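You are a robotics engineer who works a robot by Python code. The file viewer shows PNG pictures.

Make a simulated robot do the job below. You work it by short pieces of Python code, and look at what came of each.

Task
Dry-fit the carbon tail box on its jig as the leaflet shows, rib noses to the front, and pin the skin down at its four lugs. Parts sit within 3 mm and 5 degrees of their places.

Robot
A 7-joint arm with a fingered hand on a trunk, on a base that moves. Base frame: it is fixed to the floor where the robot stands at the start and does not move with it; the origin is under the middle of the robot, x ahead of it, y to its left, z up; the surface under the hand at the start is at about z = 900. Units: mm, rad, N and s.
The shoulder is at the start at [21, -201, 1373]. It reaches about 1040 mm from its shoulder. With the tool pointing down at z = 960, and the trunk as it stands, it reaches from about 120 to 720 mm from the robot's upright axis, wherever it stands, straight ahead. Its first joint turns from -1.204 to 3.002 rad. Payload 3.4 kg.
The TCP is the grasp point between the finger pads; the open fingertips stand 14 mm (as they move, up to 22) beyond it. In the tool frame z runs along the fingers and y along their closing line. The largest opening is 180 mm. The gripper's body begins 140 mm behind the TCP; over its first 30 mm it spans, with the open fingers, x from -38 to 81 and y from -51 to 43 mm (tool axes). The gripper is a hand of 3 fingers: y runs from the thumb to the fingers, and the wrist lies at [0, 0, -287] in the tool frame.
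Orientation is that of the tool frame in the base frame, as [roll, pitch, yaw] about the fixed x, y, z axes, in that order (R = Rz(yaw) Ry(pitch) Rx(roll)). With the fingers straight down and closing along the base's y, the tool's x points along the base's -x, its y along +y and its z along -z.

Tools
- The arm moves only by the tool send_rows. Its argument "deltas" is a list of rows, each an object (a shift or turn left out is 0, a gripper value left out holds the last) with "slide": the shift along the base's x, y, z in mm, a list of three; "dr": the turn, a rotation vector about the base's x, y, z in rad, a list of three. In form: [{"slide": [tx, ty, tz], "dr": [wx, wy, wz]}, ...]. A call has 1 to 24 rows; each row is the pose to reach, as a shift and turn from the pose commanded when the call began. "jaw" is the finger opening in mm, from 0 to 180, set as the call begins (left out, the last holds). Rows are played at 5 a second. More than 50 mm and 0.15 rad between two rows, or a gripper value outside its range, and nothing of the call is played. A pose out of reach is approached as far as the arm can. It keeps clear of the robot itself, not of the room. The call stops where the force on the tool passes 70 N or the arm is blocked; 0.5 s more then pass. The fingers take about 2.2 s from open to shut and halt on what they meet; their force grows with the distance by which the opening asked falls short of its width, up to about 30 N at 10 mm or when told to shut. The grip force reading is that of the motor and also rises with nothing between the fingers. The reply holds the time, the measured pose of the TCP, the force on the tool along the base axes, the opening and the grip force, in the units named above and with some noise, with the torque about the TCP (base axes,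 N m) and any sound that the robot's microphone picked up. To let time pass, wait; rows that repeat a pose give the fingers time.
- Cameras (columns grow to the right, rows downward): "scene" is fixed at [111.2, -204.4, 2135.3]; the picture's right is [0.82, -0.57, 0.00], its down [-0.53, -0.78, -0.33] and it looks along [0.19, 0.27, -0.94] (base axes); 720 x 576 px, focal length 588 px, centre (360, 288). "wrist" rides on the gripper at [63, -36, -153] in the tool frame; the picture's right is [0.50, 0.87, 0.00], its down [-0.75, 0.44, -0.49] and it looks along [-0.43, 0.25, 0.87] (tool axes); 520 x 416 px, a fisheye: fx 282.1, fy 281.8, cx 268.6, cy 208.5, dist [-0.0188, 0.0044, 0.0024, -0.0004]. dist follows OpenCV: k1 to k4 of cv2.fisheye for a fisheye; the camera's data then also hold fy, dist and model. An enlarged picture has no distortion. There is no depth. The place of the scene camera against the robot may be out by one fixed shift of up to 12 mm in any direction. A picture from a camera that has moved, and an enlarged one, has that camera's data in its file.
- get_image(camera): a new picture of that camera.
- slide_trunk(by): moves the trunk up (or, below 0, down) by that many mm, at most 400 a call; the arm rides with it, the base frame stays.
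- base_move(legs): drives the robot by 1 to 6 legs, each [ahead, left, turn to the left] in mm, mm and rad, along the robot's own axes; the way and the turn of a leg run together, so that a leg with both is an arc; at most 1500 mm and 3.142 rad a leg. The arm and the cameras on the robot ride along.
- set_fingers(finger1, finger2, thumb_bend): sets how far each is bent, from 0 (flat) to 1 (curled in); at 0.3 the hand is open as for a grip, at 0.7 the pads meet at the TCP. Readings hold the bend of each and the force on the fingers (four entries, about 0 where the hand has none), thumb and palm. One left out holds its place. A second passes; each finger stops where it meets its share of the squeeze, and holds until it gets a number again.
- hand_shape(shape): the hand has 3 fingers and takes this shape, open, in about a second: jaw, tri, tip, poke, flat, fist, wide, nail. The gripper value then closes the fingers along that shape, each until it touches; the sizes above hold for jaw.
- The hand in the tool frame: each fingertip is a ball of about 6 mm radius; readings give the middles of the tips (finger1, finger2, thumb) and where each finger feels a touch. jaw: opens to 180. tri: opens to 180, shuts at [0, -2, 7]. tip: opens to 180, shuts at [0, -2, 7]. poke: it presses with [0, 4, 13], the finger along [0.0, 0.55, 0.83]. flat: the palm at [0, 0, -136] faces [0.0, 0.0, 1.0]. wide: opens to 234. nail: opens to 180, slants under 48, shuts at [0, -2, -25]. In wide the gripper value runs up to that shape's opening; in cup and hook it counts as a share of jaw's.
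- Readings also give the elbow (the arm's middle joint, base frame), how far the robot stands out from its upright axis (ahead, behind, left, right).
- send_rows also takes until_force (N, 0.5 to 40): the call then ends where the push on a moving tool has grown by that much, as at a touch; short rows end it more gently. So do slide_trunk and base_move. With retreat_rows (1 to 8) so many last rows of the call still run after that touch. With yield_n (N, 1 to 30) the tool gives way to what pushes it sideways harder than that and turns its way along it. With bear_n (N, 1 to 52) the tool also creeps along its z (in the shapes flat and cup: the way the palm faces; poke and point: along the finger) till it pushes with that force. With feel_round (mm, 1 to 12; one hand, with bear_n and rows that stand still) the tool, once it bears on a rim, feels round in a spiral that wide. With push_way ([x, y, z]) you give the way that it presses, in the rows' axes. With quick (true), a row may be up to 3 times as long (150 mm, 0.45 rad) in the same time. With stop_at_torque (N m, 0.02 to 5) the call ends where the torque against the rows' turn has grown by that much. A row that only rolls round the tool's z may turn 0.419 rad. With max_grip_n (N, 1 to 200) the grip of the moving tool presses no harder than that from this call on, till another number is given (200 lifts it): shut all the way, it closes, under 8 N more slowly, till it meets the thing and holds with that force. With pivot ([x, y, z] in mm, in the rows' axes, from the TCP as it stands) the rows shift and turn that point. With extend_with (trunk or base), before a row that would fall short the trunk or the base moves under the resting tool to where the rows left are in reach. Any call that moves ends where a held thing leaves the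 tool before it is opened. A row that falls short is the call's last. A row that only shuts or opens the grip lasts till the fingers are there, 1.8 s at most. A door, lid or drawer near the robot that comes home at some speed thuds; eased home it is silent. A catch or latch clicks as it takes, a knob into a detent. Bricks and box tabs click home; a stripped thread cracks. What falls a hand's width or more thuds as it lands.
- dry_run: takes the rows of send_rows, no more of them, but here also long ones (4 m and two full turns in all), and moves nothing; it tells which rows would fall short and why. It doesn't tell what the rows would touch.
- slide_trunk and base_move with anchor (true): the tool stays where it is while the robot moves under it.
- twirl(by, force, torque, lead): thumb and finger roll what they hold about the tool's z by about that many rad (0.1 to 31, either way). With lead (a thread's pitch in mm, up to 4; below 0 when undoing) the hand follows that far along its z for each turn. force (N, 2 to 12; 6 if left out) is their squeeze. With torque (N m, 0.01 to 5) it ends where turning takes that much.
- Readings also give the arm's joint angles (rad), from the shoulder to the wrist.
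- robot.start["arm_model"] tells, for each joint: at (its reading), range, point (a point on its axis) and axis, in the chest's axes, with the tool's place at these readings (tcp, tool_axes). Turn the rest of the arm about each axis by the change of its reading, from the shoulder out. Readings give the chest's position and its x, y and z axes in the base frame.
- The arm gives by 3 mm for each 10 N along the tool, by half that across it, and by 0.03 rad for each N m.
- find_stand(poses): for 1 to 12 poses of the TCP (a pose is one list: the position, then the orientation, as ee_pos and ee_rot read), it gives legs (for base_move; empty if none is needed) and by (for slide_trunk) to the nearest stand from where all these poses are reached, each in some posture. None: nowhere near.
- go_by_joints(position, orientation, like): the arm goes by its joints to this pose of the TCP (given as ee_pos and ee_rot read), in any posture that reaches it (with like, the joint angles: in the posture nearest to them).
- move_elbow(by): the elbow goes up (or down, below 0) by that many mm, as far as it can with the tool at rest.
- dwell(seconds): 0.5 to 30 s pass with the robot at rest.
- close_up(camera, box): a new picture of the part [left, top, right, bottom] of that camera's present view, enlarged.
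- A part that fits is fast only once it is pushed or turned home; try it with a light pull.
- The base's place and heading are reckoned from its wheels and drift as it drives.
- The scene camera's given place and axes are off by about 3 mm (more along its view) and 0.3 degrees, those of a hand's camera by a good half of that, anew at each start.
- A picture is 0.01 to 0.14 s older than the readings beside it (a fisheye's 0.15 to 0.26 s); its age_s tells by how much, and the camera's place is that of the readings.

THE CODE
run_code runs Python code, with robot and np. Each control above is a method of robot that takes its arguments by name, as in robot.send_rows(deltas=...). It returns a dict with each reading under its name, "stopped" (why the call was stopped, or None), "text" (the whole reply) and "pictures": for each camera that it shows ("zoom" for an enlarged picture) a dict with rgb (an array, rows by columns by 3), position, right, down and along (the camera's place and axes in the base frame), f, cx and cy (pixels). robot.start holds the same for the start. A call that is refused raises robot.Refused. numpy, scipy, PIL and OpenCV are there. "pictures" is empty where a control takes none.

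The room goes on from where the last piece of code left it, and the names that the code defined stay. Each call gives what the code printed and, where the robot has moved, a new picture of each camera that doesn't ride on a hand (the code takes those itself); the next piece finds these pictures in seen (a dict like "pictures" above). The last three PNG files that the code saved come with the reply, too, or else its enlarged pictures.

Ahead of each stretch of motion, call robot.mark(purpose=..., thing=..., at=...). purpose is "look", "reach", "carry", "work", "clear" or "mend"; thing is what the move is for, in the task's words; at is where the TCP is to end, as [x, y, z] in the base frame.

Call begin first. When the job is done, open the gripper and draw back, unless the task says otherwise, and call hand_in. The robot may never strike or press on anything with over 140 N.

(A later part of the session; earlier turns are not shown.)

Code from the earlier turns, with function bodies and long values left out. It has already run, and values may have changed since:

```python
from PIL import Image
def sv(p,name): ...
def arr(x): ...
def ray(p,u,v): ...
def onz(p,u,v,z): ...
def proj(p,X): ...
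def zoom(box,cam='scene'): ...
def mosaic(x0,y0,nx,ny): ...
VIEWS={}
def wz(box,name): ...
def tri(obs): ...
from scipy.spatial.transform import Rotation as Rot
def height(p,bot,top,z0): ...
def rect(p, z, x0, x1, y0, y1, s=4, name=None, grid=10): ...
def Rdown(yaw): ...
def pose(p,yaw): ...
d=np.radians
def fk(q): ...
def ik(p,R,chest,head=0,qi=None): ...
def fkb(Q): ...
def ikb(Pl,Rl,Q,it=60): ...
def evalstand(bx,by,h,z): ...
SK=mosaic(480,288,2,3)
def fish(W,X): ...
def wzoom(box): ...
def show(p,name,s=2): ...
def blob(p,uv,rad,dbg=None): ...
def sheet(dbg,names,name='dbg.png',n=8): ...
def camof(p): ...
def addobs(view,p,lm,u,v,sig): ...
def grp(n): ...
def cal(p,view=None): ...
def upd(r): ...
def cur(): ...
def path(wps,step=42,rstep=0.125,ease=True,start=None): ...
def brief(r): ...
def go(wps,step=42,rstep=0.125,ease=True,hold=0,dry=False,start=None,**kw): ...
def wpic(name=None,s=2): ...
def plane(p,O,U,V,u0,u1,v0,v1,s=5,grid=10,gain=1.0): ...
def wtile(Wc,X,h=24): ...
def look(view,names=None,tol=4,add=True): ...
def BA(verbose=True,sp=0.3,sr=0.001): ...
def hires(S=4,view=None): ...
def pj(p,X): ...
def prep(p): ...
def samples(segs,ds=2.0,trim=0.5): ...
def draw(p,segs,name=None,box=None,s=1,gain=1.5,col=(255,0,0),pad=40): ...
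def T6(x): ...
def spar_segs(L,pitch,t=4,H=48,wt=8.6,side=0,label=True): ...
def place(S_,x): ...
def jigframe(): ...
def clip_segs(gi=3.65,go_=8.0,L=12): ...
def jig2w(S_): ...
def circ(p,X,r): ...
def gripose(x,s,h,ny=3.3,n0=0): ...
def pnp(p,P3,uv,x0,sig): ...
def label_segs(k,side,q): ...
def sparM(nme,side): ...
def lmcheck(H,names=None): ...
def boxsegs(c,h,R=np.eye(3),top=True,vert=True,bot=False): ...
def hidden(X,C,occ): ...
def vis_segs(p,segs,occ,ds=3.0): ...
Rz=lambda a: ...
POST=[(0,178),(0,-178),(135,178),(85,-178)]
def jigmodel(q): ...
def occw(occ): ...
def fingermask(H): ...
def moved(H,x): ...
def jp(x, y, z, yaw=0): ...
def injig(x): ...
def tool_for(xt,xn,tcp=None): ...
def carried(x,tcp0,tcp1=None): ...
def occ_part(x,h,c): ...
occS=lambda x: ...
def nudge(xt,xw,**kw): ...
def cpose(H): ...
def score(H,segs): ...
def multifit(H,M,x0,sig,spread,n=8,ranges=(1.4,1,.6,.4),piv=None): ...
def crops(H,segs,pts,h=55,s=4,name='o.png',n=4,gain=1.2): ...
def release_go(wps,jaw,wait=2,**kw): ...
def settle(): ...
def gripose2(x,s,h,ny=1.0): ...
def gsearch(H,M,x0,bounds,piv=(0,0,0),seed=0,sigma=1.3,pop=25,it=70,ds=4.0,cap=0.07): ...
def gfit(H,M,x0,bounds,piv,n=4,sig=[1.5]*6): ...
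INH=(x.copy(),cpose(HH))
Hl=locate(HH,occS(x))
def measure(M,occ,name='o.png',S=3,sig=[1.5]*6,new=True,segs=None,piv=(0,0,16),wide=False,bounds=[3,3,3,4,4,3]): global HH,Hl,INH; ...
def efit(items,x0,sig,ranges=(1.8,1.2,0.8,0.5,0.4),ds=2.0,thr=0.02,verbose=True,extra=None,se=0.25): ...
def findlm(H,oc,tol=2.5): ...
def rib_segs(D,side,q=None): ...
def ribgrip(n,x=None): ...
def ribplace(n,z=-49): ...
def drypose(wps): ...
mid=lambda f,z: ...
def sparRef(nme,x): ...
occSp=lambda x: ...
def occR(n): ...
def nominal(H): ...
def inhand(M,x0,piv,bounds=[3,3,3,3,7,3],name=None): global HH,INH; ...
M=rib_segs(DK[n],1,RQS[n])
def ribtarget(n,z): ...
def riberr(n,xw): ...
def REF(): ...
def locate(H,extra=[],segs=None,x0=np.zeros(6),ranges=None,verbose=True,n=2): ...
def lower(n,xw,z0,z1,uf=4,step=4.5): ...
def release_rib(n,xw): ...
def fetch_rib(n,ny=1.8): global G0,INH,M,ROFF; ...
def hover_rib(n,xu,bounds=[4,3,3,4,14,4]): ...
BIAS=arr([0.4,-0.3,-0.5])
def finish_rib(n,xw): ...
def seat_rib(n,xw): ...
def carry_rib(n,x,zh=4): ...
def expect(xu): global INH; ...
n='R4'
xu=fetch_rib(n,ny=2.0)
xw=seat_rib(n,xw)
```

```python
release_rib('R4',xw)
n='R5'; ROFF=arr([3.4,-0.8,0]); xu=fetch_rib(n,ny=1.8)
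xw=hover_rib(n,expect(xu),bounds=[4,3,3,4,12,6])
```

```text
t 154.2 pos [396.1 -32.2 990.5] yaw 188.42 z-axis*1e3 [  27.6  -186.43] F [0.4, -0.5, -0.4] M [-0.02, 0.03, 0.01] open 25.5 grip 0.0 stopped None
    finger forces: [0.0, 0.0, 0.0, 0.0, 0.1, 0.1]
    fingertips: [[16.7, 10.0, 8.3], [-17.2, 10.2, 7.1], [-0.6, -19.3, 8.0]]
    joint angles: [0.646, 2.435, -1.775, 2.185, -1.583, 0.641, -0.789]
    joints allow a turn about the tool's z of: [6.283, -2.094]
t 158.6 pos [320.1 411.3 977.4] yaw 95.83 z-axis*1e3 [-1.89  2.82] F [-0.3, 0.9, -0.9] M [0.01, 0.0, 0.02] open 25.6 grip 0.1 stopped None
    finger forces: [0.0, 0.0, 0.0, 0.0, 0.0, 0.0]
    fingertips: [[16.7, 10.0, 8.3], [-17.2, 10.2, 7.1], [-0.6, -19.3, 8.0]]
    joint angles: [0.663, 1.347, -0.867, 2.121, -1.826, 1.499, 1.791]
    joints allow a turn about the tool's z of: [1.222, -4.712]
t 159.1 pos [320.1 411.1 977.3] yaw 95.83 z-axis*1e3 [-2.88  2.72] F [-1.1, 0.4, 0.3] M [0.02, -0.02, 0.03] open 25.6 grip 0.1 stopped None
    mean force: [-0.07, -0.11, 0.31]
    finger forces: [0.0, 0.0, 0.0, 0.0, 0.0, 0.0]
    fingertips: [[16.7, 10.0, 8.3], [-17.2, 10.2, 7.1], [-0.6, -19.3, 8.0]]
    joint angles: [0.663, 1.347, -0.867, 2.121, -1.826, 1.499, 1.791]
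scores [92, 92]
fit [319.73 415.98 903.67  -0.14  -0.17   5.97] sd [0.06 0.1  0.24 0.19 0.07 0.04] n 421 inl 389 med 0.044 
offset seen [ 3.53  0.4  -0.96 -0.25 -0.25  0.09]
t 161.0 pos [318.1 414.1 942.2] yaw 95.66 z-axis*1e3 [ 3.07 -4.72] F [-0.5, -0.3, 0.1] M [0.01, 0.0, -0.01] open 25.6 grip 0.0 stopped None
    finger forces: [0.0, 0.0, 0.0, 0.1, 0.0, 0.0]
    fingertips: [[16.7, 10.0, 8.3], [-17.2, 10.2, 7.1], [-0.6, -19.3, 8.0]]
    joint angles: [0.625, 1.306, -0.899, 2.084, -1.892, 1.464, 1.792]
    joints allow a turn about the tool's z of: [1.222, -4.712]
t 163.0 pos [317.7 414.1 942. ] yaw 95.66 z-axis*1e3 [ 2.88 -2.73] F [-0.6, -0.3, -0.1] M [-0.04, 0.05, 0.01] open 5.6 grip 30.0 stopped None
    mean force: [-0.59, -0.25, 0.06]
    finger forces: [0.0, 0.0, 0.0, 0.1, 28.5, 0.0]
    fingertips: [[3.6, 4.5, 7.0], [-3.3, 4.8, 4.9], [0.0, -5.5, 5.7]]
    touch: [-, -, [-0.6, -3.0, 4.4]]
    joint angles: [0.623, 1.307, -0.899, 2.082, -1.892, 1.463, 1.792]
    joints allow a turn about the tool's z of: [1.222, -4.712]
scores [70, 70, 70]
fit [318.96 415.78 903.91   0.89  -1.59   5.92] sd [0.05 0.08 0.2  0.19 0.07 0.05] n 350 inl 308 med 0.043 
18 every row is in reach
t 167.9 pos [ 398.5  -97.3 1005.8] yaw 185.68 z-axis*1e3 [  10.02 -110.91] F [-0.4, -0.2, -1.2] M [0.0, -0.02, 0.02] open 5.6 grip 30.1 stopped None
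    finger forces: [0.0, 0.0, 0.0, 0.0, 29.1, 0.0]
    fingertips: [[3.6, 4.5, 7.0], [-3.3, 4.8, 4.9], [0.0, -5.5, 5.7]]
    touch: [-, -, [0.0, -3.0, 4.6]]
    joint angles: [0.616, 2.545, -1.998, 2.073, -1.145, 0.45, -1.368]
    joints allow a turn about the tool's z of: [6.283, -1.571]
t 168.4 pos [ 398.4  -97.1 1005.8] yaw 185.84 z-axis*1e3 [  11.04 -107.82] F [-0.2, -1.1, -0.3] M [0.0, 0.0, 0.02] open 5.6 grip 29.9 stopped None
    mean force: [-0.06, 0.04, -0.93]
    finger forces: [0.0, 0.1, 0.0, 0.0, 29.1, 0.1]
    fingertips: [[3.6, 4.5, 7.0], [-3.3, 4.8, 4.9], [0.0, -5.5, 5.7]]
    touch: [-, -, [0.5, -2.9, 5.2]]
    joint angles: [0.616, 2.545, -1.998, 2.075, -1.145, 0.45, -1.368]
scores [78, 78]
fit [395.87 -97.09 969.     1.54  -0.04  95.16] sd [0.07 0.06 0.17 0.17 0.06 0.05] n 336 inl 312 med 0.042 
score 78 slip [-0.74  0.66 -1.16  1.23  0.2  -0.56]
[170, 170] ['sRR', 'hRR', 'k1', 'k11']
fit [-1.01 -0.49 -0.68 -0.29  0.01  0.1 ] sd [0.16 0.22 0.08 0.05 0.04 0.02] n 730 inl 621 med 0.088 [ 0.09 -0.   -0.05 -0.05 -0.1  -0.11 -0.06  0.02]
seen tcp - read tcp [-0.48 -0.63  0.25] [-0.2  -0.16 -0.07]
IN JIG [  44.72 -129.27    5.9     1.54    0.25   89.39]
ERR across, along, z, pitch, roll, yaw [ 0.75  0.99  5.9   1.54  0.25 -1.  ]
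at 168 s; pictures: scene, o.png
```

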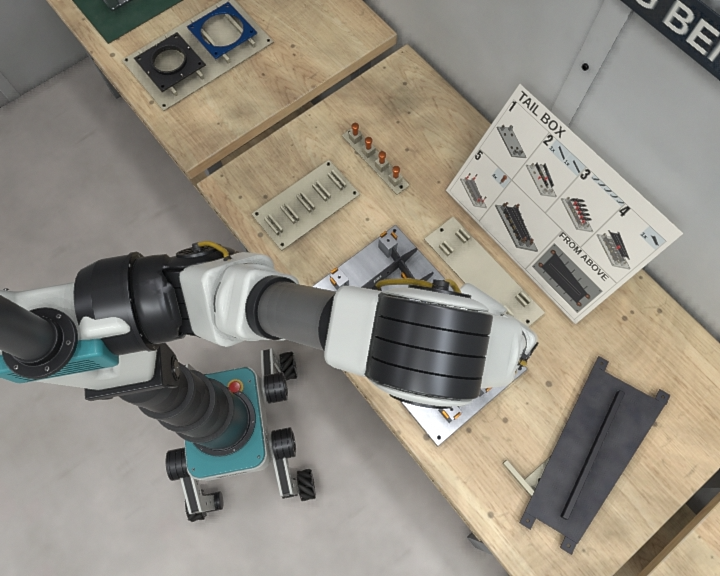

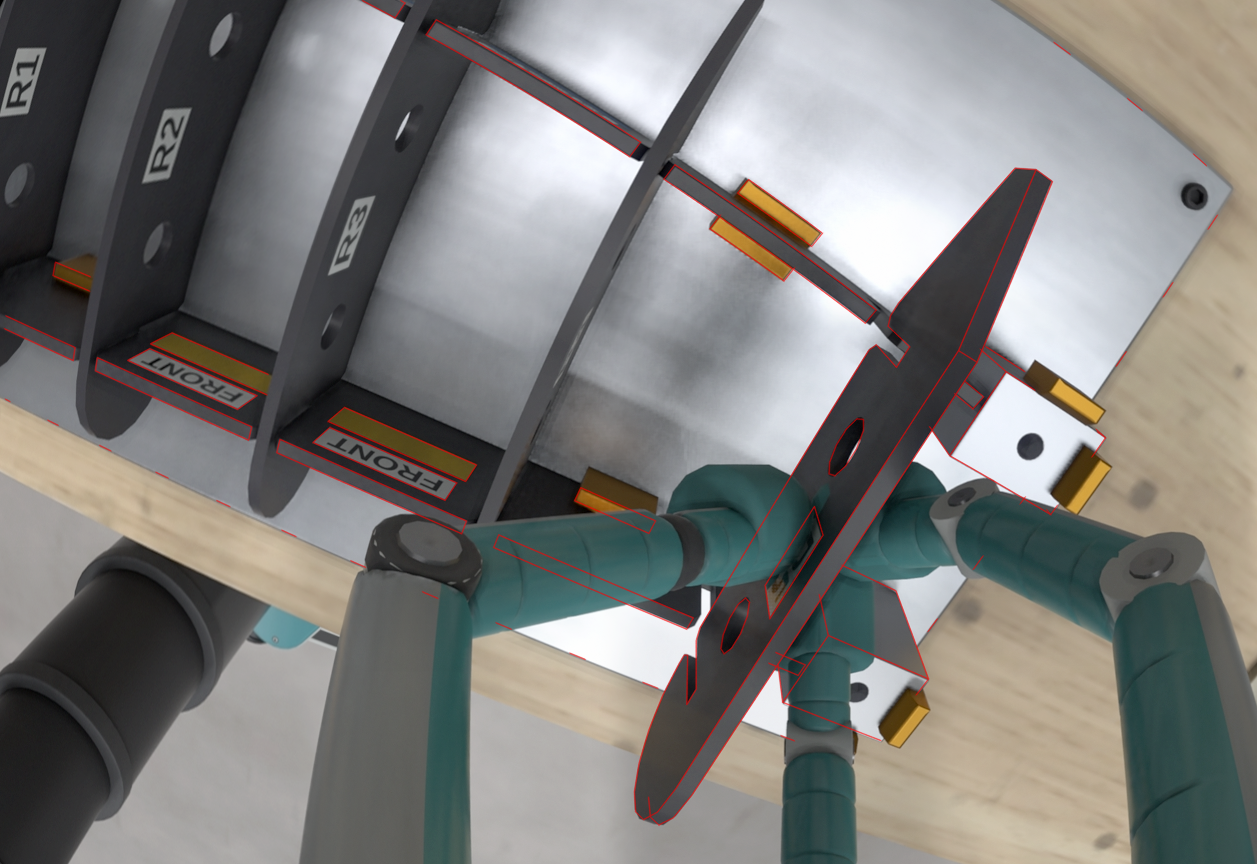

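```python
xw=seat_rib(n,xw)
```

```text
t 170.4 pos [396.2 -99.9 980.5] yaw 186.66 z-axis*1e3 [  38.41 -103.56] F [-0.1, -0.2, -0.6] M [0.02, -0.01, -0.01] open 5.7 grip 30.3 stopped None
    finger forces: [0.1, 0.1, 0.0, 0.1, 29.2, 0.0]
    fingertips: [[3.6, 4.5, 7.0], [-3.3, 4.8, 4.9], [0.0, -5.5, 5.7]]
    touch: [-, -, [0.4, -3.2, 4.7]]
    joint angles: [0.62, 2.482, -2.054, 2.066, -1.204, 0.351, -1.323]
    joints allow a turn about the tool's z of: [6.283, -1.745]
t 170.9 pos [398.3 -99.2 980.1] yaw 186.66 z-axis*1e3 [  38.41 -103.56] F [-0.3, -0.3, -0.7] M [0.02, -0.01, -0.01] open 5.7 grip 29.8 stopped None
    mean force: [-0.2, 0.03, -0.41]
    finger forces: [0.0, 0.1, 0.1, 0.1, 29.2, 0.1]
    fingertips: [[3.6, 4.5, 7.0], [-3.3, 4.8, 4.9], [0.0, -5.5, 5.7]]
    touch: [-, -, [-0.1, -3.4, 5.6]]
    joint angles: [0.62, 2.482, -2.053, 2.065, -1.204, 0.351, -1.325]
scores [75, 75]
fit [397.66 -98.87 943.07   0.14  -0.51  95.79] sd [0.07 0.06 0.18 0.18 0.07 0.06] n 339 inl 305 med 0.056 
score 75 slip [-0.13  0.14  0.    0.15 -0.28 -0.44]
[164, 164] ['sRR', 'k2', 'k11']
fit [-1.71  0.99 -0.88 -0.49  0.3   0.19] sd [0.15 0.2  0.08 0.05 0.04 0.02] n 706 inl 575 med 0.099 [ 0.01  0.02  0.26  0.11 -0.12 -0.06]
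seen tcp - read tcp [-0.83  0.22  0.35] [-0.28  0.1   0.13]
IN JIG [  44.84 -130.36  -19.75    0.47   -0.05   90.12]
ERR across, along, z, pitch, roll, yaw [ -0.34   0.88 -19.75   0.47  -0.05  -0.27]
t 173.5 pos [398.1 -96.9 950.2] yaw 186.58 z-axis*1e3 [ 50.9  -99.06] F [0.3, -0.2, 4.0] M [0.01, 0.0, 0.01] open 6.1 grip 30.0 stopped None
    finger forces: [0.0, 0.1, 0.0, 0.1, 30.1, 0.0]
    fingertips: [[3.6, 4.5, 7.0], [-3.3, 4.8, 4.9], [-0.2, -6.3, 4.2]]
    touch: [-, -, [0.3, -2.8, 5.2]]
    joint angles: [0.597, 2.386, -2.093, 2.039, -1.25, 0.25, -1.244]
    joints allow a turn about the tool's z of: [6.283, -1.92]
t 174.0 pos [398.1 -96.9 950.2] yaw 186.58 z-axis*1e3 [ 50.9  -99.06] F [-0.4, -0.4, 4.8] M [0.01, -0.02, 0.0] open 6.1 grip 30.0 stopped None
    mean force: [0.34, 0.54, 5.28]
    finger forces: [0.0, 0.0, 0.1, 0.1, 30.2, 0.1]
    fingertips: [[3.6, 4.5, 7.0], [-3.3, 4.8, 4.9], [-0.2, -6.3, 4.2]]
    touch: [-, -, [0.3, -2.9, 4.2]]
    joint angles: [0.597, 2.386, -2.093, 2.039, -1.25, 0.25, -1.244]
scores [68, 68]
fit [397.33 -97.83 913.29   0.32  -1.05  96.12] sd [0.07 0.06 0.17 0.17 0.08 0.06] n 340 inl 307 med 0.072 
score 69 slip [-0.36 -0.12  0.44  0.88 -0.42  0.26]
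[156, 156] ['sRR', 'k2', 'k11']
fit [-1.32  0.41 -0.27 -0.29  0.15  0.13] sd [0.11 0.16 0.08 0.04 0.04 0.02] n 687 inl 538 med 0.117 [ 0.   -0.06  0.09  0.01 -0.07  0.12]
seen tcp - read tcp [-0.32 -1.04  0.3 ] [-0.14 -0.03  0.12]
IN JIG [  45.46 -129.25  -49.29    0.46   -0.77   90.38]
ERR across, along, z, pitch, roll, yaw [  0.77   0.25 -49.29   0.46  -0.77  -0.  ]
at 174 s; pictures: scene, o.png
```

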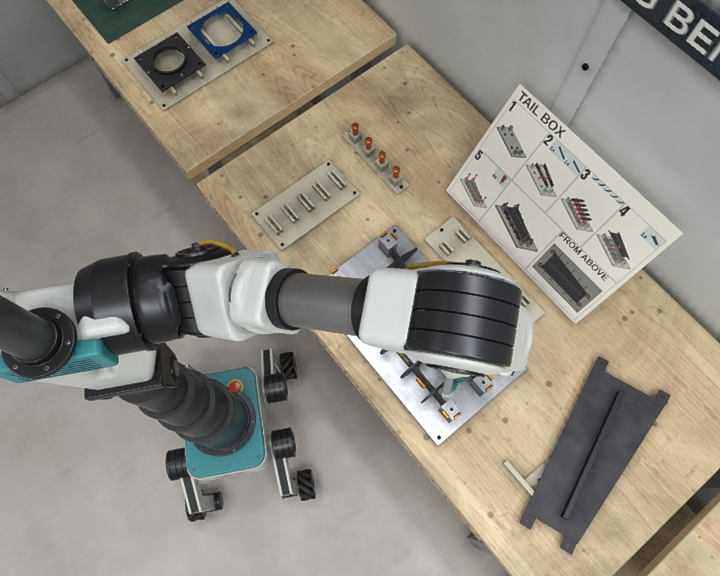

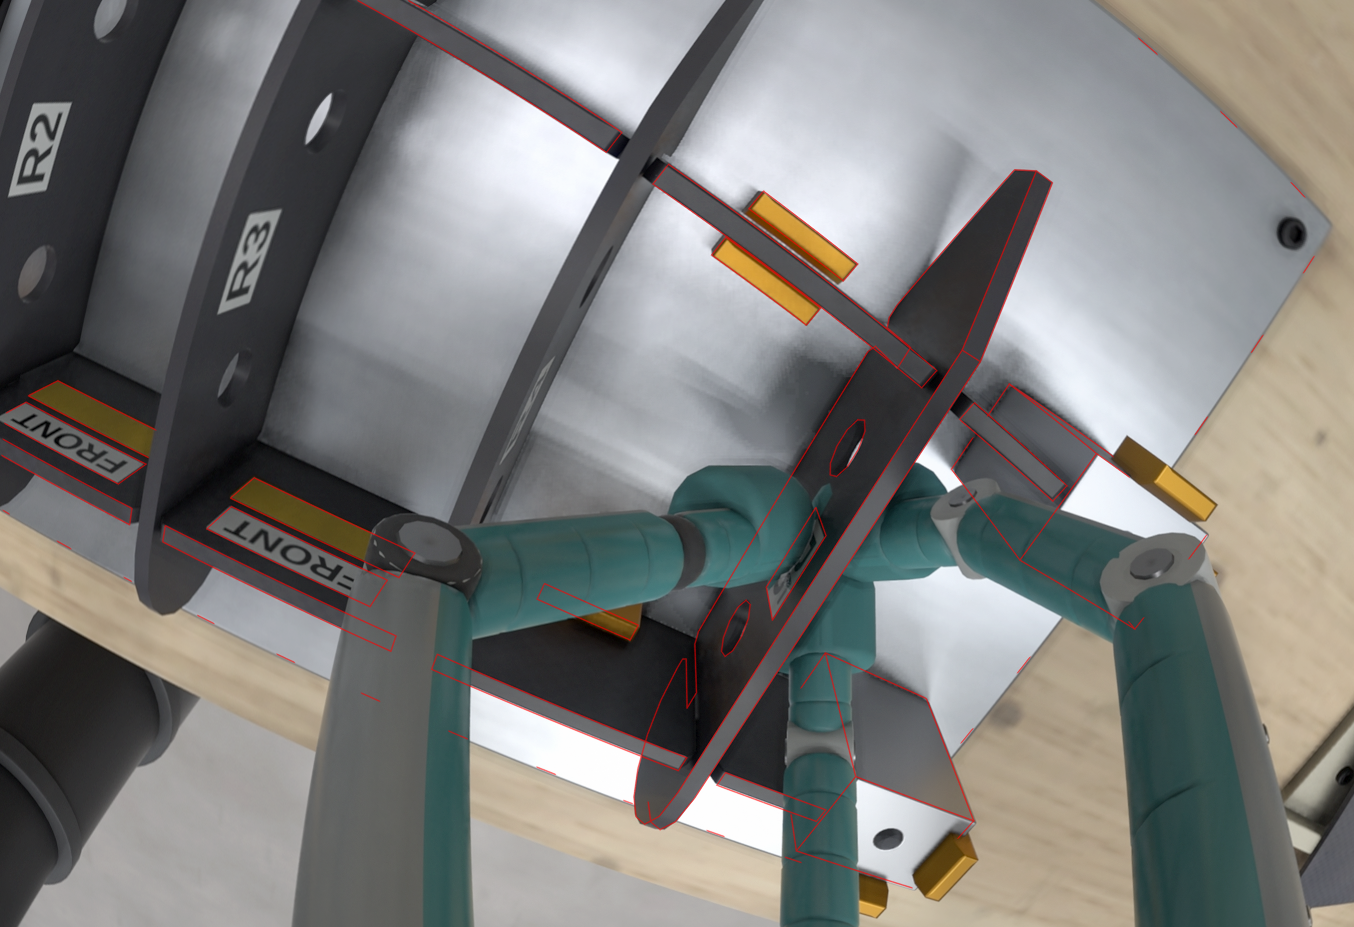

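```python
SKc=cal(SK); c0=cal(VIEWS['w0c'],'V0'); f1c=cal(VIEWS['f1'],'V0')
hs={'FL':((730,453),(327.5,453.5)),'RL':((1098,653),(223,446)),'FR':((286,1396),(320,143.5)),'RR':((531,1546),(227.5,135))}
for k,(s_,w_) in hs.items(): print(k,*tri([(SKc,*s_),(c0,*w_)]))
for z in (915,920,925):
    Hs={k:onz(SKc,*v[0],z) for k,v in hs.items()}; print(z,np.linalg.norm(Hs['FL']-Hs['FR']),np.linalg.norm(Hs['FL']-Hs['RL']),np.linalg.norm(Hs['FR']-Hs['RR']))
print('bar',tri([(SKc,514,1381),(c0,260,186)]),tri([(SKc,855,622),(c0,280,432)]))
Hs={k:onz(SKc,*v[0],920) for k,v in hs.items()}; U=Hs['FL']-Hs['FR']; sy=np.degrees(np.arctan2(-U[0],U[1])); XS=np.r_[(Hs['FL']+Hs['FR'])/2,0,0,sy]; print(XS)
Rs=Rz(sy)
im=np.vstack([plane(p_,XS[:3],-Rs[:,1],Rs[:,0],-205,205,-30,165,4,gain=1.6) for p_ in (SKc,c0)]); Image.fromarray(im).save('o.png')
```

```text
FL [ 684.21 -243.97  914.14] [0.25 0.25]
RL [ 744.38 -365.89  912.57] [0.47 0.47]
FR [ 362.53 -400.03  917.95] [0.3 0.3]
RR [ 399.87 -476.24  917.51] [0.11 0.11]
915 356.7002157691993 135.1069780244989 85.12783692438595
920 355.229937823293 134.55008234194622 84.776949608709
925 353.75965987738687 133.9931866593936 84.42606229303216
bar (array([ 425.7 , -435.48,  917.73]), array([0.64, 0.64])) (array([ 675.64, -310.89,  925.91]), array([0.01, 0.01]))
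[ 521.72 -321.45  920.      0.      0.    -63.98]
at 174 s; pictures: o.png
```

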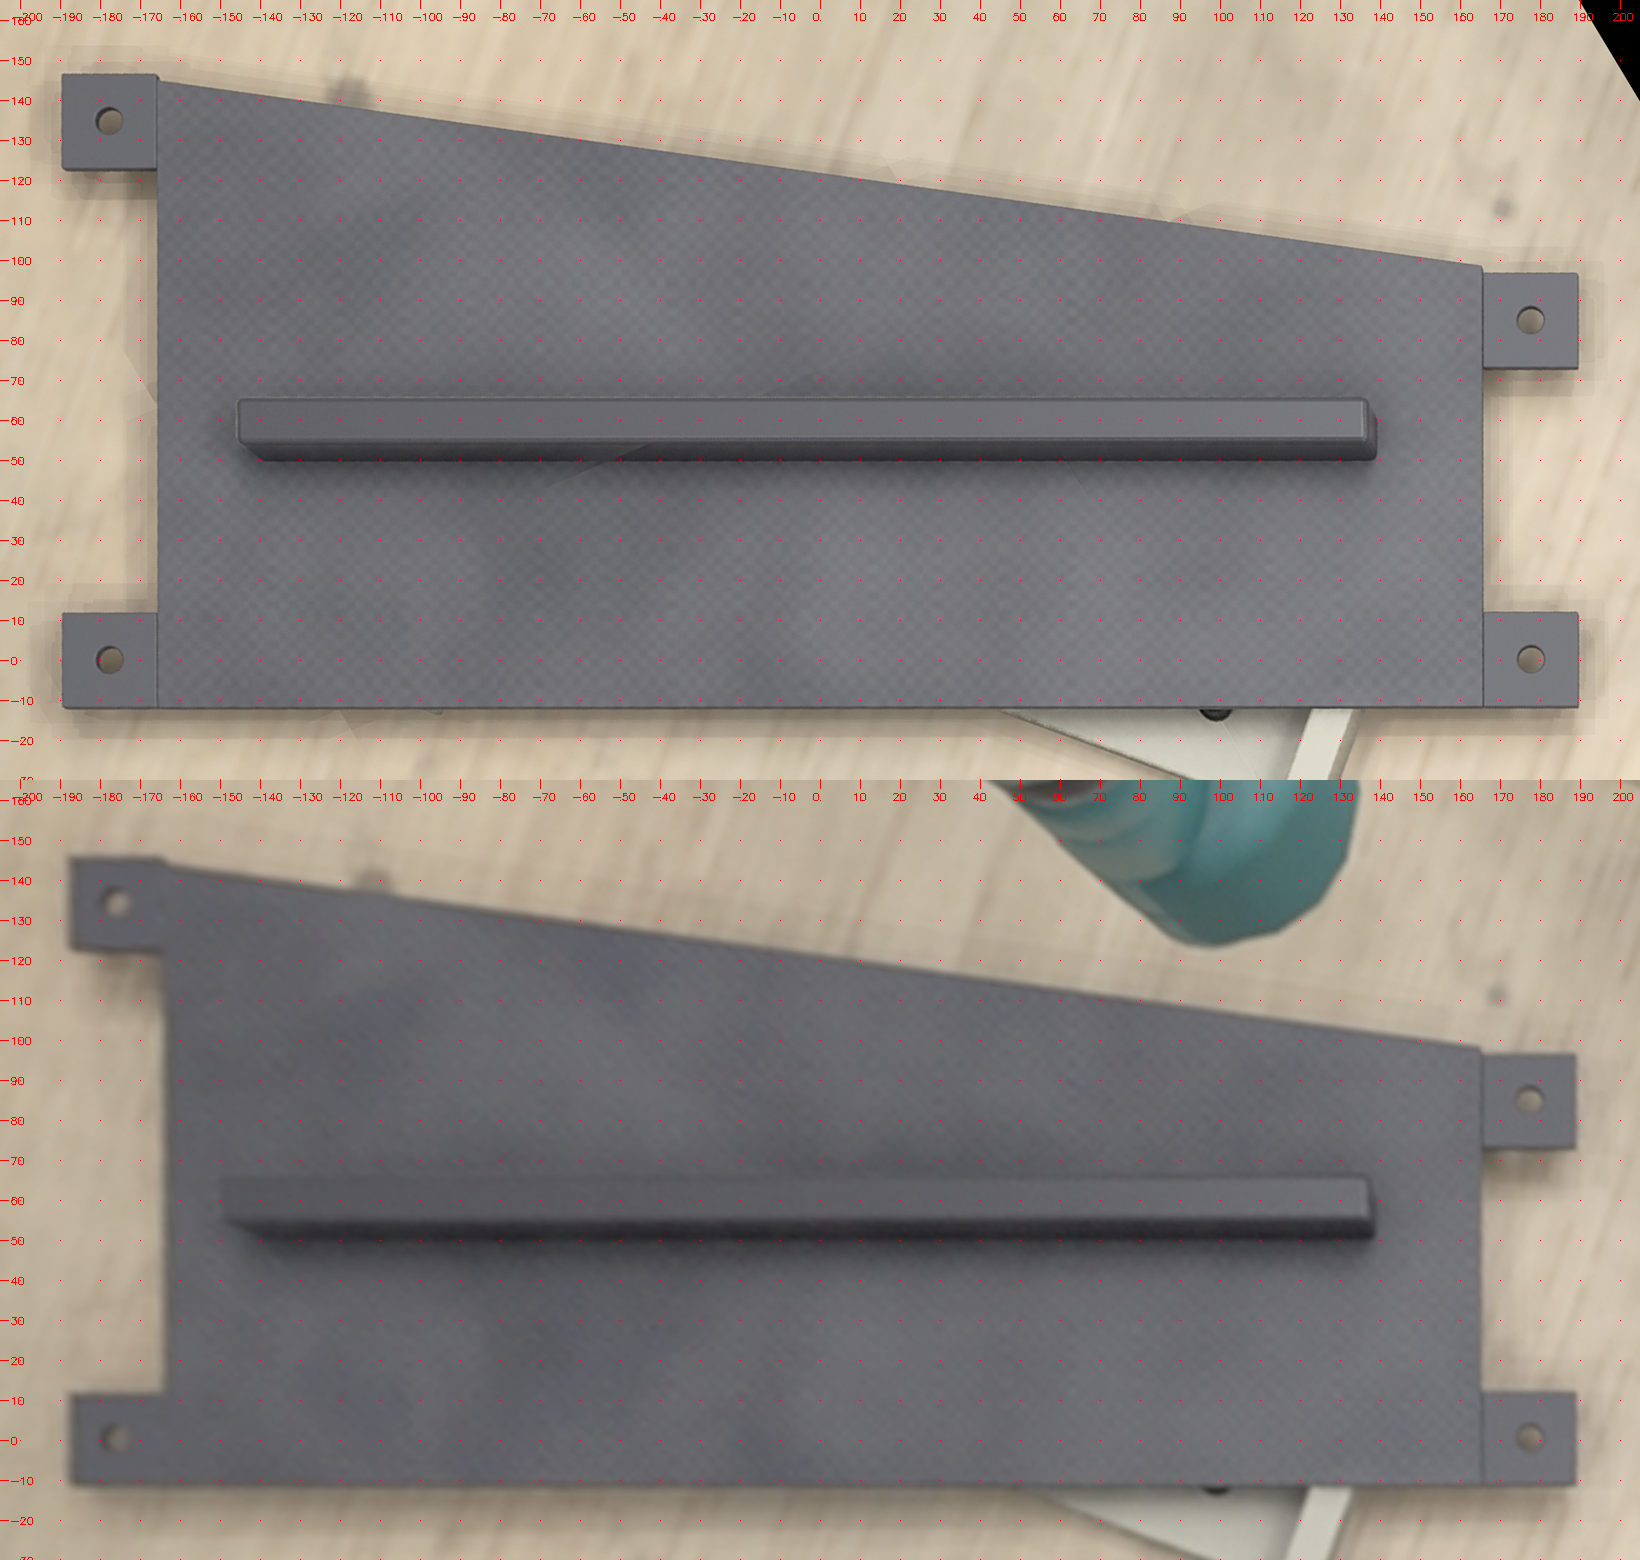

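```python
def skin_segs(q=None,holes=True,bar=True):
    bx,bw,bh,bl,hr=SQ if q is None else q; S_=[]
    pl=lambda P_,z=0:[[(*a_,z),(*b_,z)] for a_,b_ in zip(P_[:-1],P_[1:])]
    S_+=pl([(-12,-190),(-12,190),(12,190),(12,166),(123,166),(123,190),(147,190),(147,166)])
    S_+=pl([(145.3,166),(98.7,-166)])+pl([(97,-166),(97,-190),(73,-190),(73,-166),(12,-166),(12,-190),(-12,-190)])
    if holes:
        for x_,y_ in POST: S_+=pl([(x_+hr*np.cos(a_),y_+hr*np.sin(a_)) for a_ in np.linspace(0,2*np.pi,9)])
    S_=arr(S_)
    if bar: S_=np.r_[S_,boxsegs([bx,0,bh/2],[bw/2,bl/2,bh/2],bot=True)]
    return S_
SQ=arr([55.5,12,14,280,3.55])
def occK(x): return occ_part(x,[SQ[1]/2,SQ[3]/2,SQ[2]/2],[SQ[0],0,SQ[2]/2])
XS0=np.r_[onz(SKc,730,453,917)/2+onz(SKc,286,1396,917)/2,0,0,sy]
its=[]
for p_ in (SKc,c0):
    vf=vis_segs(p_,place(skin_segs(),XS0),occK(XS0)); its.append((p_,(lambda vf:lambda x:vf(place(skin_segs(x[6:]),x)))(vf)))
x=efit(its,np.r_[XS0,SQ],[2,2,2,.2,.2,.3,1,.5,3,2,.1],ranges=(1.5,1,.6,.4)); XS=x[:6]; SQ=x[6:]
draw(SKc,its[0][1](x),'o.png',s=1)
def skingrip(x,flip=0,s=8,ny=3.0,h=15.5):
    p,R=T6(x); gR=Rdown(d(90+x[5]+flip)); return p+R@[SQ[0],s,h]+gR[:,1]*ny,gR
p,R=cur()
for flip in (0,180):
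    gp,gR=skingrip(XS,flip); tp,tR=tool_for(jp(0,0,2,0),XS,(gp,gR)); print(flip,gp,tp)
    Rm=Rdown(d((186+90+XS[5]+flip)/2))
    drypose([(p+[0,0,45],R),((p+gp)/2+[0,0,60],Rm),(gp+[0,0,45],gR),(gp,gR),(gp+[0,0,80],gR),(tp+[0,0,25],tR),(tp,tR),(tp+[0,0,50],tR)])
```

```text
fit [ 522.45 -321.64  916.39   -0.06   -0.56  -63.93   55.39   10.73   18.09  278.68    3.47] sd [0.04 0.04 0.17 0.04 0.04 0.01 0.03 0.03 0.11 0.13 0.04] n 2193 inl 1479 med 0.144 
0 [ 552.61 -365.04  932.42] [388.5   38.74 980.29]
every row is in reach
fingertips at the last pose, as now bent (base frame): [[385.0, 35.0, 1021.0], [384.0, 41.0, 1022.0], [394.0, 39.0, 1024.0]]
180 [ 555.25 -370.43  932.42] [394.47  39.35 980.23]
every row is in reach
fingertips at the last pose, as now bent (base frame): [[398.0, 42.0, 1021.0], [399.0, 36.0, 1022.0], [388.0, 38.0, 1024.0]]
at 174 s; pictures: scene, o.png
```

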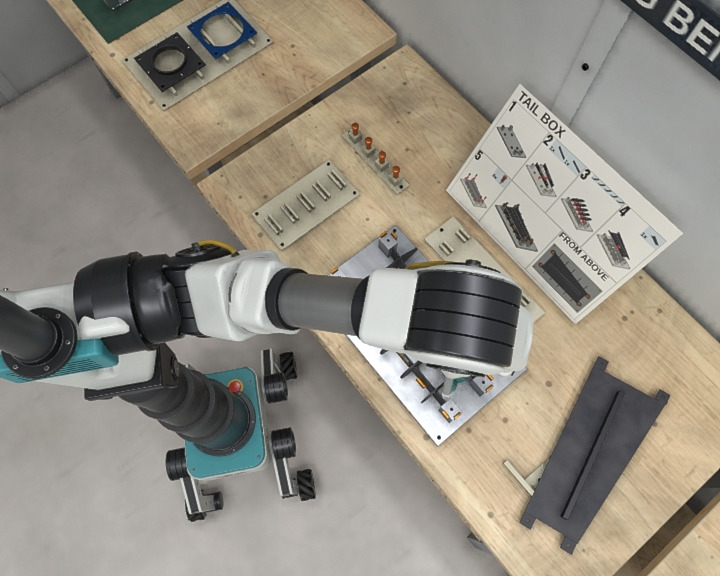

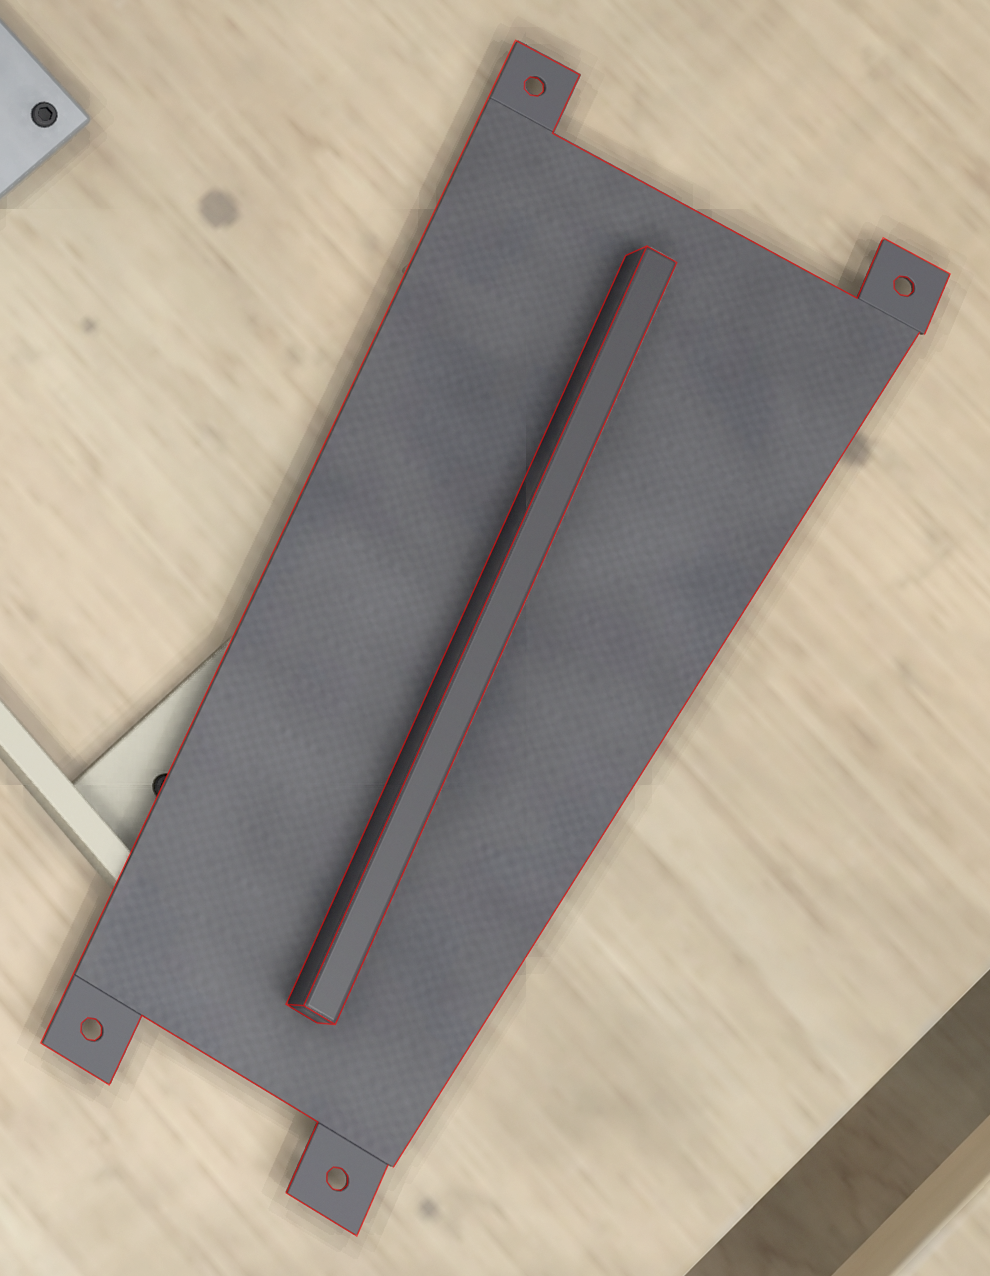

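```python
release_rib('R5',xw)
gp,gR=skingrip(XS,180,s=8,ny=3.3,h=16.5); p,R=cur(); mid=lambda f,z:np.r_[(p*(1-f)+gp*f)[:2],z]
rv=Rot.from_matrix(gR@R.T).as_rotvec(); Rf=lambda f:Rot.from_rotvec(f*rv).as_matrix()@R
wp=[(mid(.15,1008),Rf(.2)),(mid(.8,1000),Rf(.9)),(gp+[0,0,42],gR)]
go(wp,dry=True,step=36)
robot.mark(purpose='reach',thing='skin',at=gp.round(1).tolist())
r=go(wp,jaw=40,step=36); settle()
Hn=nominal(fingermask(hires(S=3))); MK=skin_segs(); vf=vis_segs(Hn,place(MK,XS),occK(XS)); MKv=vf(MK)
xs=gfit(Hn,MKv,XS,[6,6,5,1,1,1],(55,8,10),n=3,sig=[2,2,2,.4,.4,.5]); print('offset',xs-XS)
draw(Hn,place(MKv,xs),'o.png',s=1);
```

```text
t 176.8 pos [399.2 -98.4 988. ] yaw 186.59 z-axis*1e3 [ 49.91 -99.18] F [0.0, -0.1, -1.2] M [0.01, -0.01, 0.0] open 28.5 grip 0.1 stopped None
    finger forces: [0.0, 0.0, 0.0, 0.0, 0.0, 0.1]
    fingertips: [[16.9, 10.1, 6.7], [-16.7, 9.4, 6.7], [-0.5, -19.8, 7.1]]
    joint angles: [0.62, 2.508, -2.044, 2.077, -1.199, 0.356, -1.335]
    joints allow a turn about the tool's z of: [6.283, -1.745]
11 every row is in reach
fingertips at the last pose, as now bent (base frame): [[574.0, -371.0, 969.0], [543.0, -386.0, 969.0], [545.0, -352.0, 969.0]]
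t 179.5 pos [ 555.  -370.3  975.6] yaw 206.07 z-axis*1e3 [-3.38  2.35] F [0.3, -0.1, -0.2] M [0.02, -0.01, 0.0] open 41.5 grip 0.0 stopped None
    finger forces: [0.1, 0.0, 0.0, 0.1, 0.0, 0.0]
    fingertips: [[21.9, 12.6, 6.7], [-23.2, 12.9, 7.2], [0.2, -27.6, 7.0]]
    joint angles: [1.393, 2.328, -2.337, 0.71, -0.747, 1.141, -2.707]
    joints allow a turn about the tool's z of: [5.76, -0.175]
t 180.0 pos [ 555.2 -370.3  975.3] yaw 206.07 z-axis*1e3 [-2.5   0.55] F [0.1, -1.1, -0.1] M [-0.04, 0.02, -0.01] open 41.5 grip 0.0 stopped None
    mean force: [-0.13, -0.24, -0.06]
    finger forces: [0.0, 0.0, 0.1, 0.1, 0.0, 0.0]
    fingertips: [[21.9, 12.6, 6.7], [-23.2, 12.9, 7.2], [0.2, -27.6, 7.0]]
    joint angles: [1.393, 2.328, -2.335, 0.712, -0.747, 1.138, -2.705]
scores [147, 154, 152]
fit [ 520.73 -321.45  917.93    0.51    0.34  -63.75] sd [0.09 0.04 0.11 0.04 0.05 0.02] n 782 inl 563 med 0.109 
offset [-1.73  0.19  1.54  0.57  0.89  0.18]
at 180 s; pictures: scene, o.png
```

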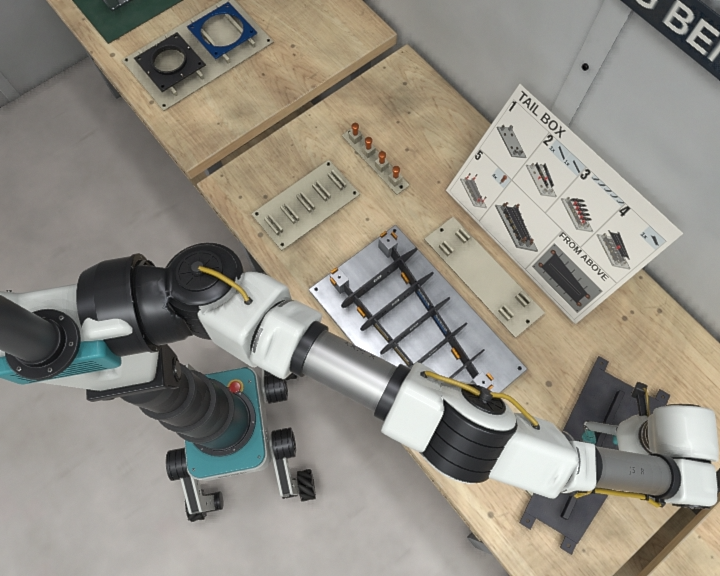

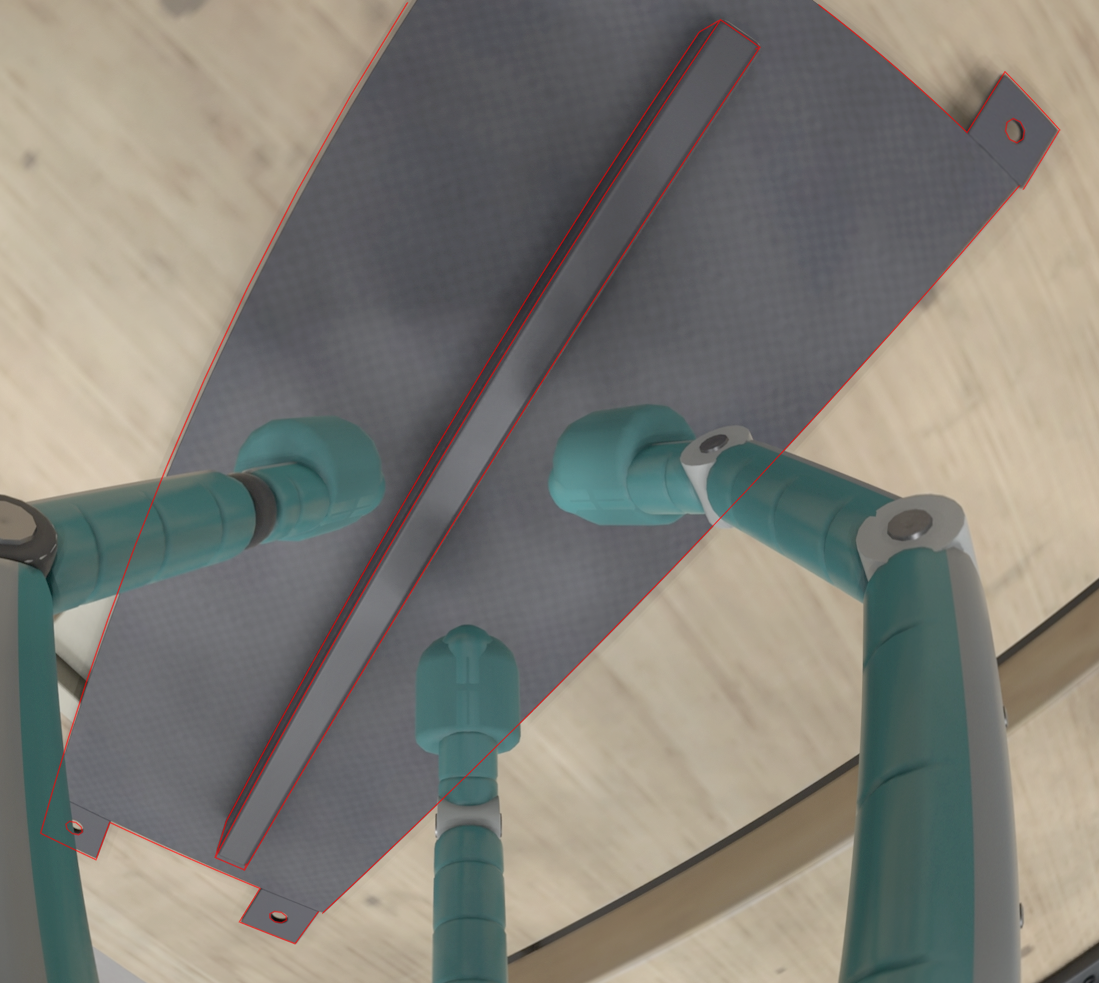

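```python
vS=vis_segs(SKc,place(skin_segs(),XS),occK(XS)); vW=vis_segs(Hn,place(skin_segs(),xs),occK(xs))
flat=skin_segs(bar=False); vf0=vis_segs(Hn,place(flat,xs),occK(xs))
x1=gfit(Hn,vf0(flat),xs,[3,3,3,1,1,.6],(55,8,0),n=2,sig=[2,2,2,.4,.4,.5])
xS=efit([(SKc,lambda x:place(flat,x))],np.r_[XS[:3],0,0,XS[5]],[2,2,2,.1,.1,.3],ranges=(1,.6,.4))
SQ=efit([(SKc,lambda q:vS(place(skin_segs(q),xS))),(Hn,lambda q:vW(place(skin_segs(q),x1)))],SQ,[1,.7,3,2,.1],ranges=(1.5,1,.6,.4))
xs=x1; MK=skin_segs(); draw(Hn,vW(place(MK,xs)),'o.png',s=1)
gp,gR=skingrip(xs,180,s=6.5,ny=3.3,h=16.5); gp=gp-[BIAS[0],BIAS[1],0]; print(gp)
def skinpath(p,R,tp,tR):
    rv=Rot.from_matrix(tR@R.T).as_rotvec(); Rf=lambda f:Rot.from_rotvec(f*rv).as_matrix()@R; mid=lambda f,z:np.r_[(p*(1-f)+tp*f)[:2],z]; zc=tp[2]+22
    return [(p+[0,0,30],R),(mid(.03,zc-12),R),(mid(.2,zc),Rf(.1)),(mid(.55,zc),Rf(.5)),(mid(.9,zc),Rf(.93)),(mid(1,tp[2]+9),tR),(tp,tR)]
tp,tR=tool_for(jp(0,0,26,0),xs,(gp,gR)); drypose([(gp,gR)]+skinpath(gp,gR,tp,tR)+[(tp-[0,0,25],tR)])
```

```text
scores [85, 84]
fit [ 522.46 -321.42  916.68   -0.08    0.18  -63.97] sd [0.09 0.05 0.19 0.03 0.12 0.02] n 348 inl 321 med 0.04 
fit [ 521.61 -321.21  919.59   -0.2    -0.23  -64.  ] sd [0.08 0.05 0.32 0.05 0.05 0.01] n 652 inl 559 med 0.041 
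fit [ 55.31  10.68  17.67 278.32   3.56] sd [0.02 0.03 0.09 0.11 0.04] n 1897 inl 1498 med 0.052 
[ 553.67 -370.98  933.  ]
every row is in reach
fingertips at the last pose, as now bent (base frame): [[404.0, 62.0, 974.0], [409.0, 17.0, 974.0], [367.0, 35.0, 973.0]]
at 180 s; pictures: scene, o.png
```

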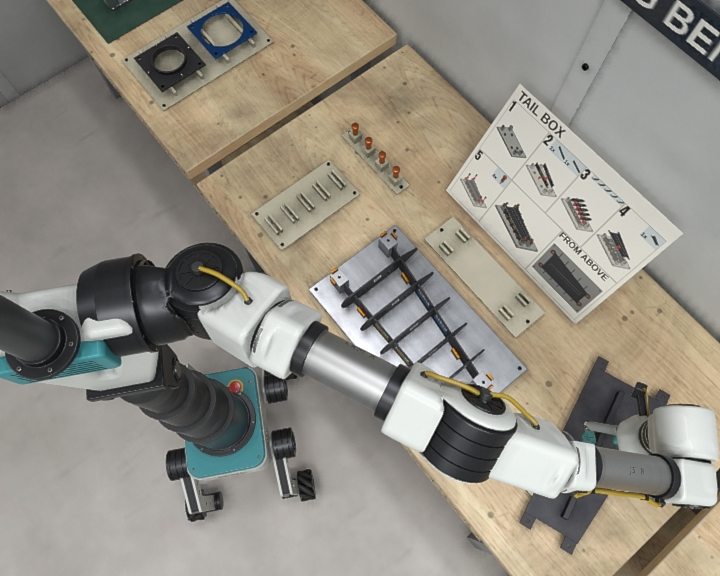

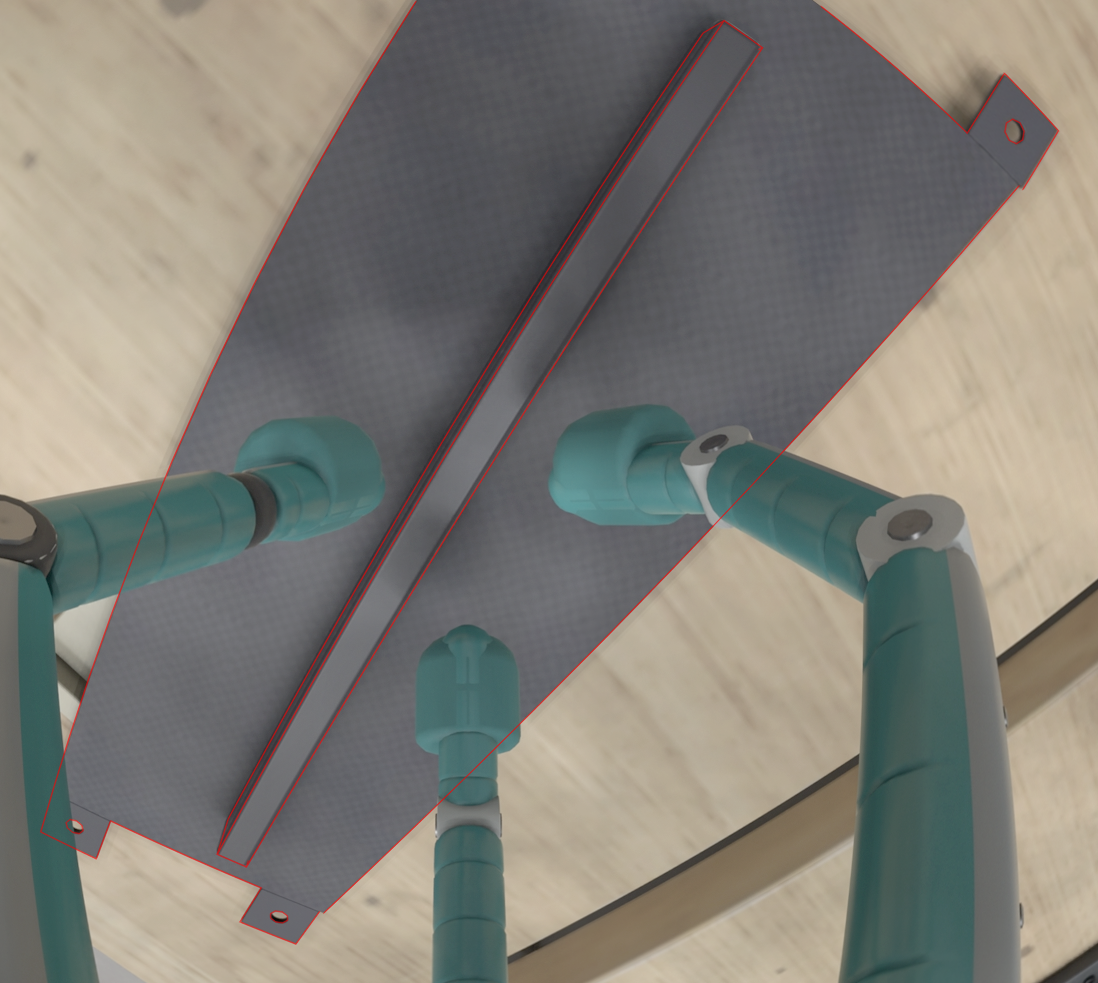

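```python
gp,gR=skingrip(xs,180,s=5.5,ny=3.0,h=16.5); gp=gp-[BIAS[0],BIAS[1],0]
r=go([(gp+[0,0,28],gR),(gp,gR)],step=12,until_force=4); assert r['stopped'] is None
r=upd(robot.send_rows(deltas=[{}]*4,jaw=0,max_grip_n=16)); brief(r); G0=cur()
robot.mark(purpose='carry',thing='skin',at=[394,39,981])
p,R=cur(); r=go([(p+[0,0,24],R)],step=8); settle()
MKf=skin_segs(bar=False); M=MKf
x=inhand(M,carried(xs,G0),(55,7,10),bounds=[3,3,4,5,9,3],name='o.png')
```

```text
t 182.5 pos [ 553.9 -371.2  933.7] yaw 206.18 z-axis*1e3 [-0.26  0.53] F [0.7, -0.5, 3.1] M [-0.04, -0.03, 0.03] open 42.1 grip 0.1 stopped None
    finger forces: [1.2, 2.5, 0.0, 0.0, 0.1, 0.0]
    fingertips: [[21.9, 12.6, 6.7], [-23.2, 12.9, 7.2], [0.2, -27.6, 7.0]]
    touch: [[23.4, 13.2, 14.0], [-22.8, 13.1, 14.6], -]
    joint angles: [1.587, 2.34, -2.288, 0.621, -0.967, 1.168, -2.688]
    joints allow a turn about the tool's z of: [5.76, -0.175]
t 184.8 pos [ 554.1 -371.1  934.1] yaw 206.18 z-axis*1e3 [0.64 0.97] F [2.0, 0.0, 4.3] M [0.01, -0.08, 0.03] open 15.8 grip 13.3 stopped None
    mean force: [0.91, -0.64, 4.49]
    finger forces: [6.6, 0.1, 0.0, 0.0, 1.2, 0.0]
    fingertips: [[6.0, 6.2, 7.6], [-12.1, 7.3, 6.5], [0.1, -17.9, 7.4]]
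    touch: [[6.1, 1.7, 12.4], -, [-0.2, -11.7, 7.0]]
    joint angles: [1.588, 2.339, -2.288, 0.618, -0.967, 1.168, -2.691]
    joints allow a turn about the tool's z of: [5.76, -0.175]
t 187.1 pos [ 552.5 -370.1  955.7] yaw 206.18 z-axis*1e3 [-1.14  2.33] F [-0.3, 0.1, -2.8] M [0.0, -0.01, -0.03] open 15.7 grip 15.7 stopped None
    finger forces: [15.9, 0.1, 0.1, 0.0, 15.3, 0.1]
    fingertips: [[1.4, 4.2, 5.1], [-6.2, 4.1, 3.9], [-0.1, -15.5, 5.9]]
    touch: [[1.1, 2.3, 5.2], -, [0.3, -12.1, 6.6]]
    joint angles: [1.531, 2.372, -2.199, 0.679, -1.011, 1.197, -2.658]
    joints allow a turn about the tool's z of: [5.76, -0.349]
t 187.6 pos [ 552.4 -370.2  955.8] yaw 206.18 z-axis*1e3 [-1.14  2.33] F [1.2, -0.3, -3.6] M [0.01, -0.04, -0.01] open 15.7 grip 15.7 stopped None
    mean force: [0.34, 0.42, -3.27]
    finger forces: [16.0, 0.0, 0.1, 0.0, 15.4, 0.1]
    fingertips: [[1.4, 4.2, 5.1], [-6.2, 4.1, 3.9], [-0.1, -15.5, 5.9]]
    touch: [[0.8, 2.0, 5.4], -, [0.0, -11.9, 5.8]]
    joint angles: [1.531, 2.372, -2.199, 0.677, -1.011, 1.197, -2.66]
scores [85, 84, 85]
fit [ 519.95 -318.88  938.82    0.79   -0.49  -66.76] sd [0.1  0.05 0.24 0.03 0.14 0.02] n 341 inl 326 med 0.028
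at 188 s; pictures: scene, o.png
```

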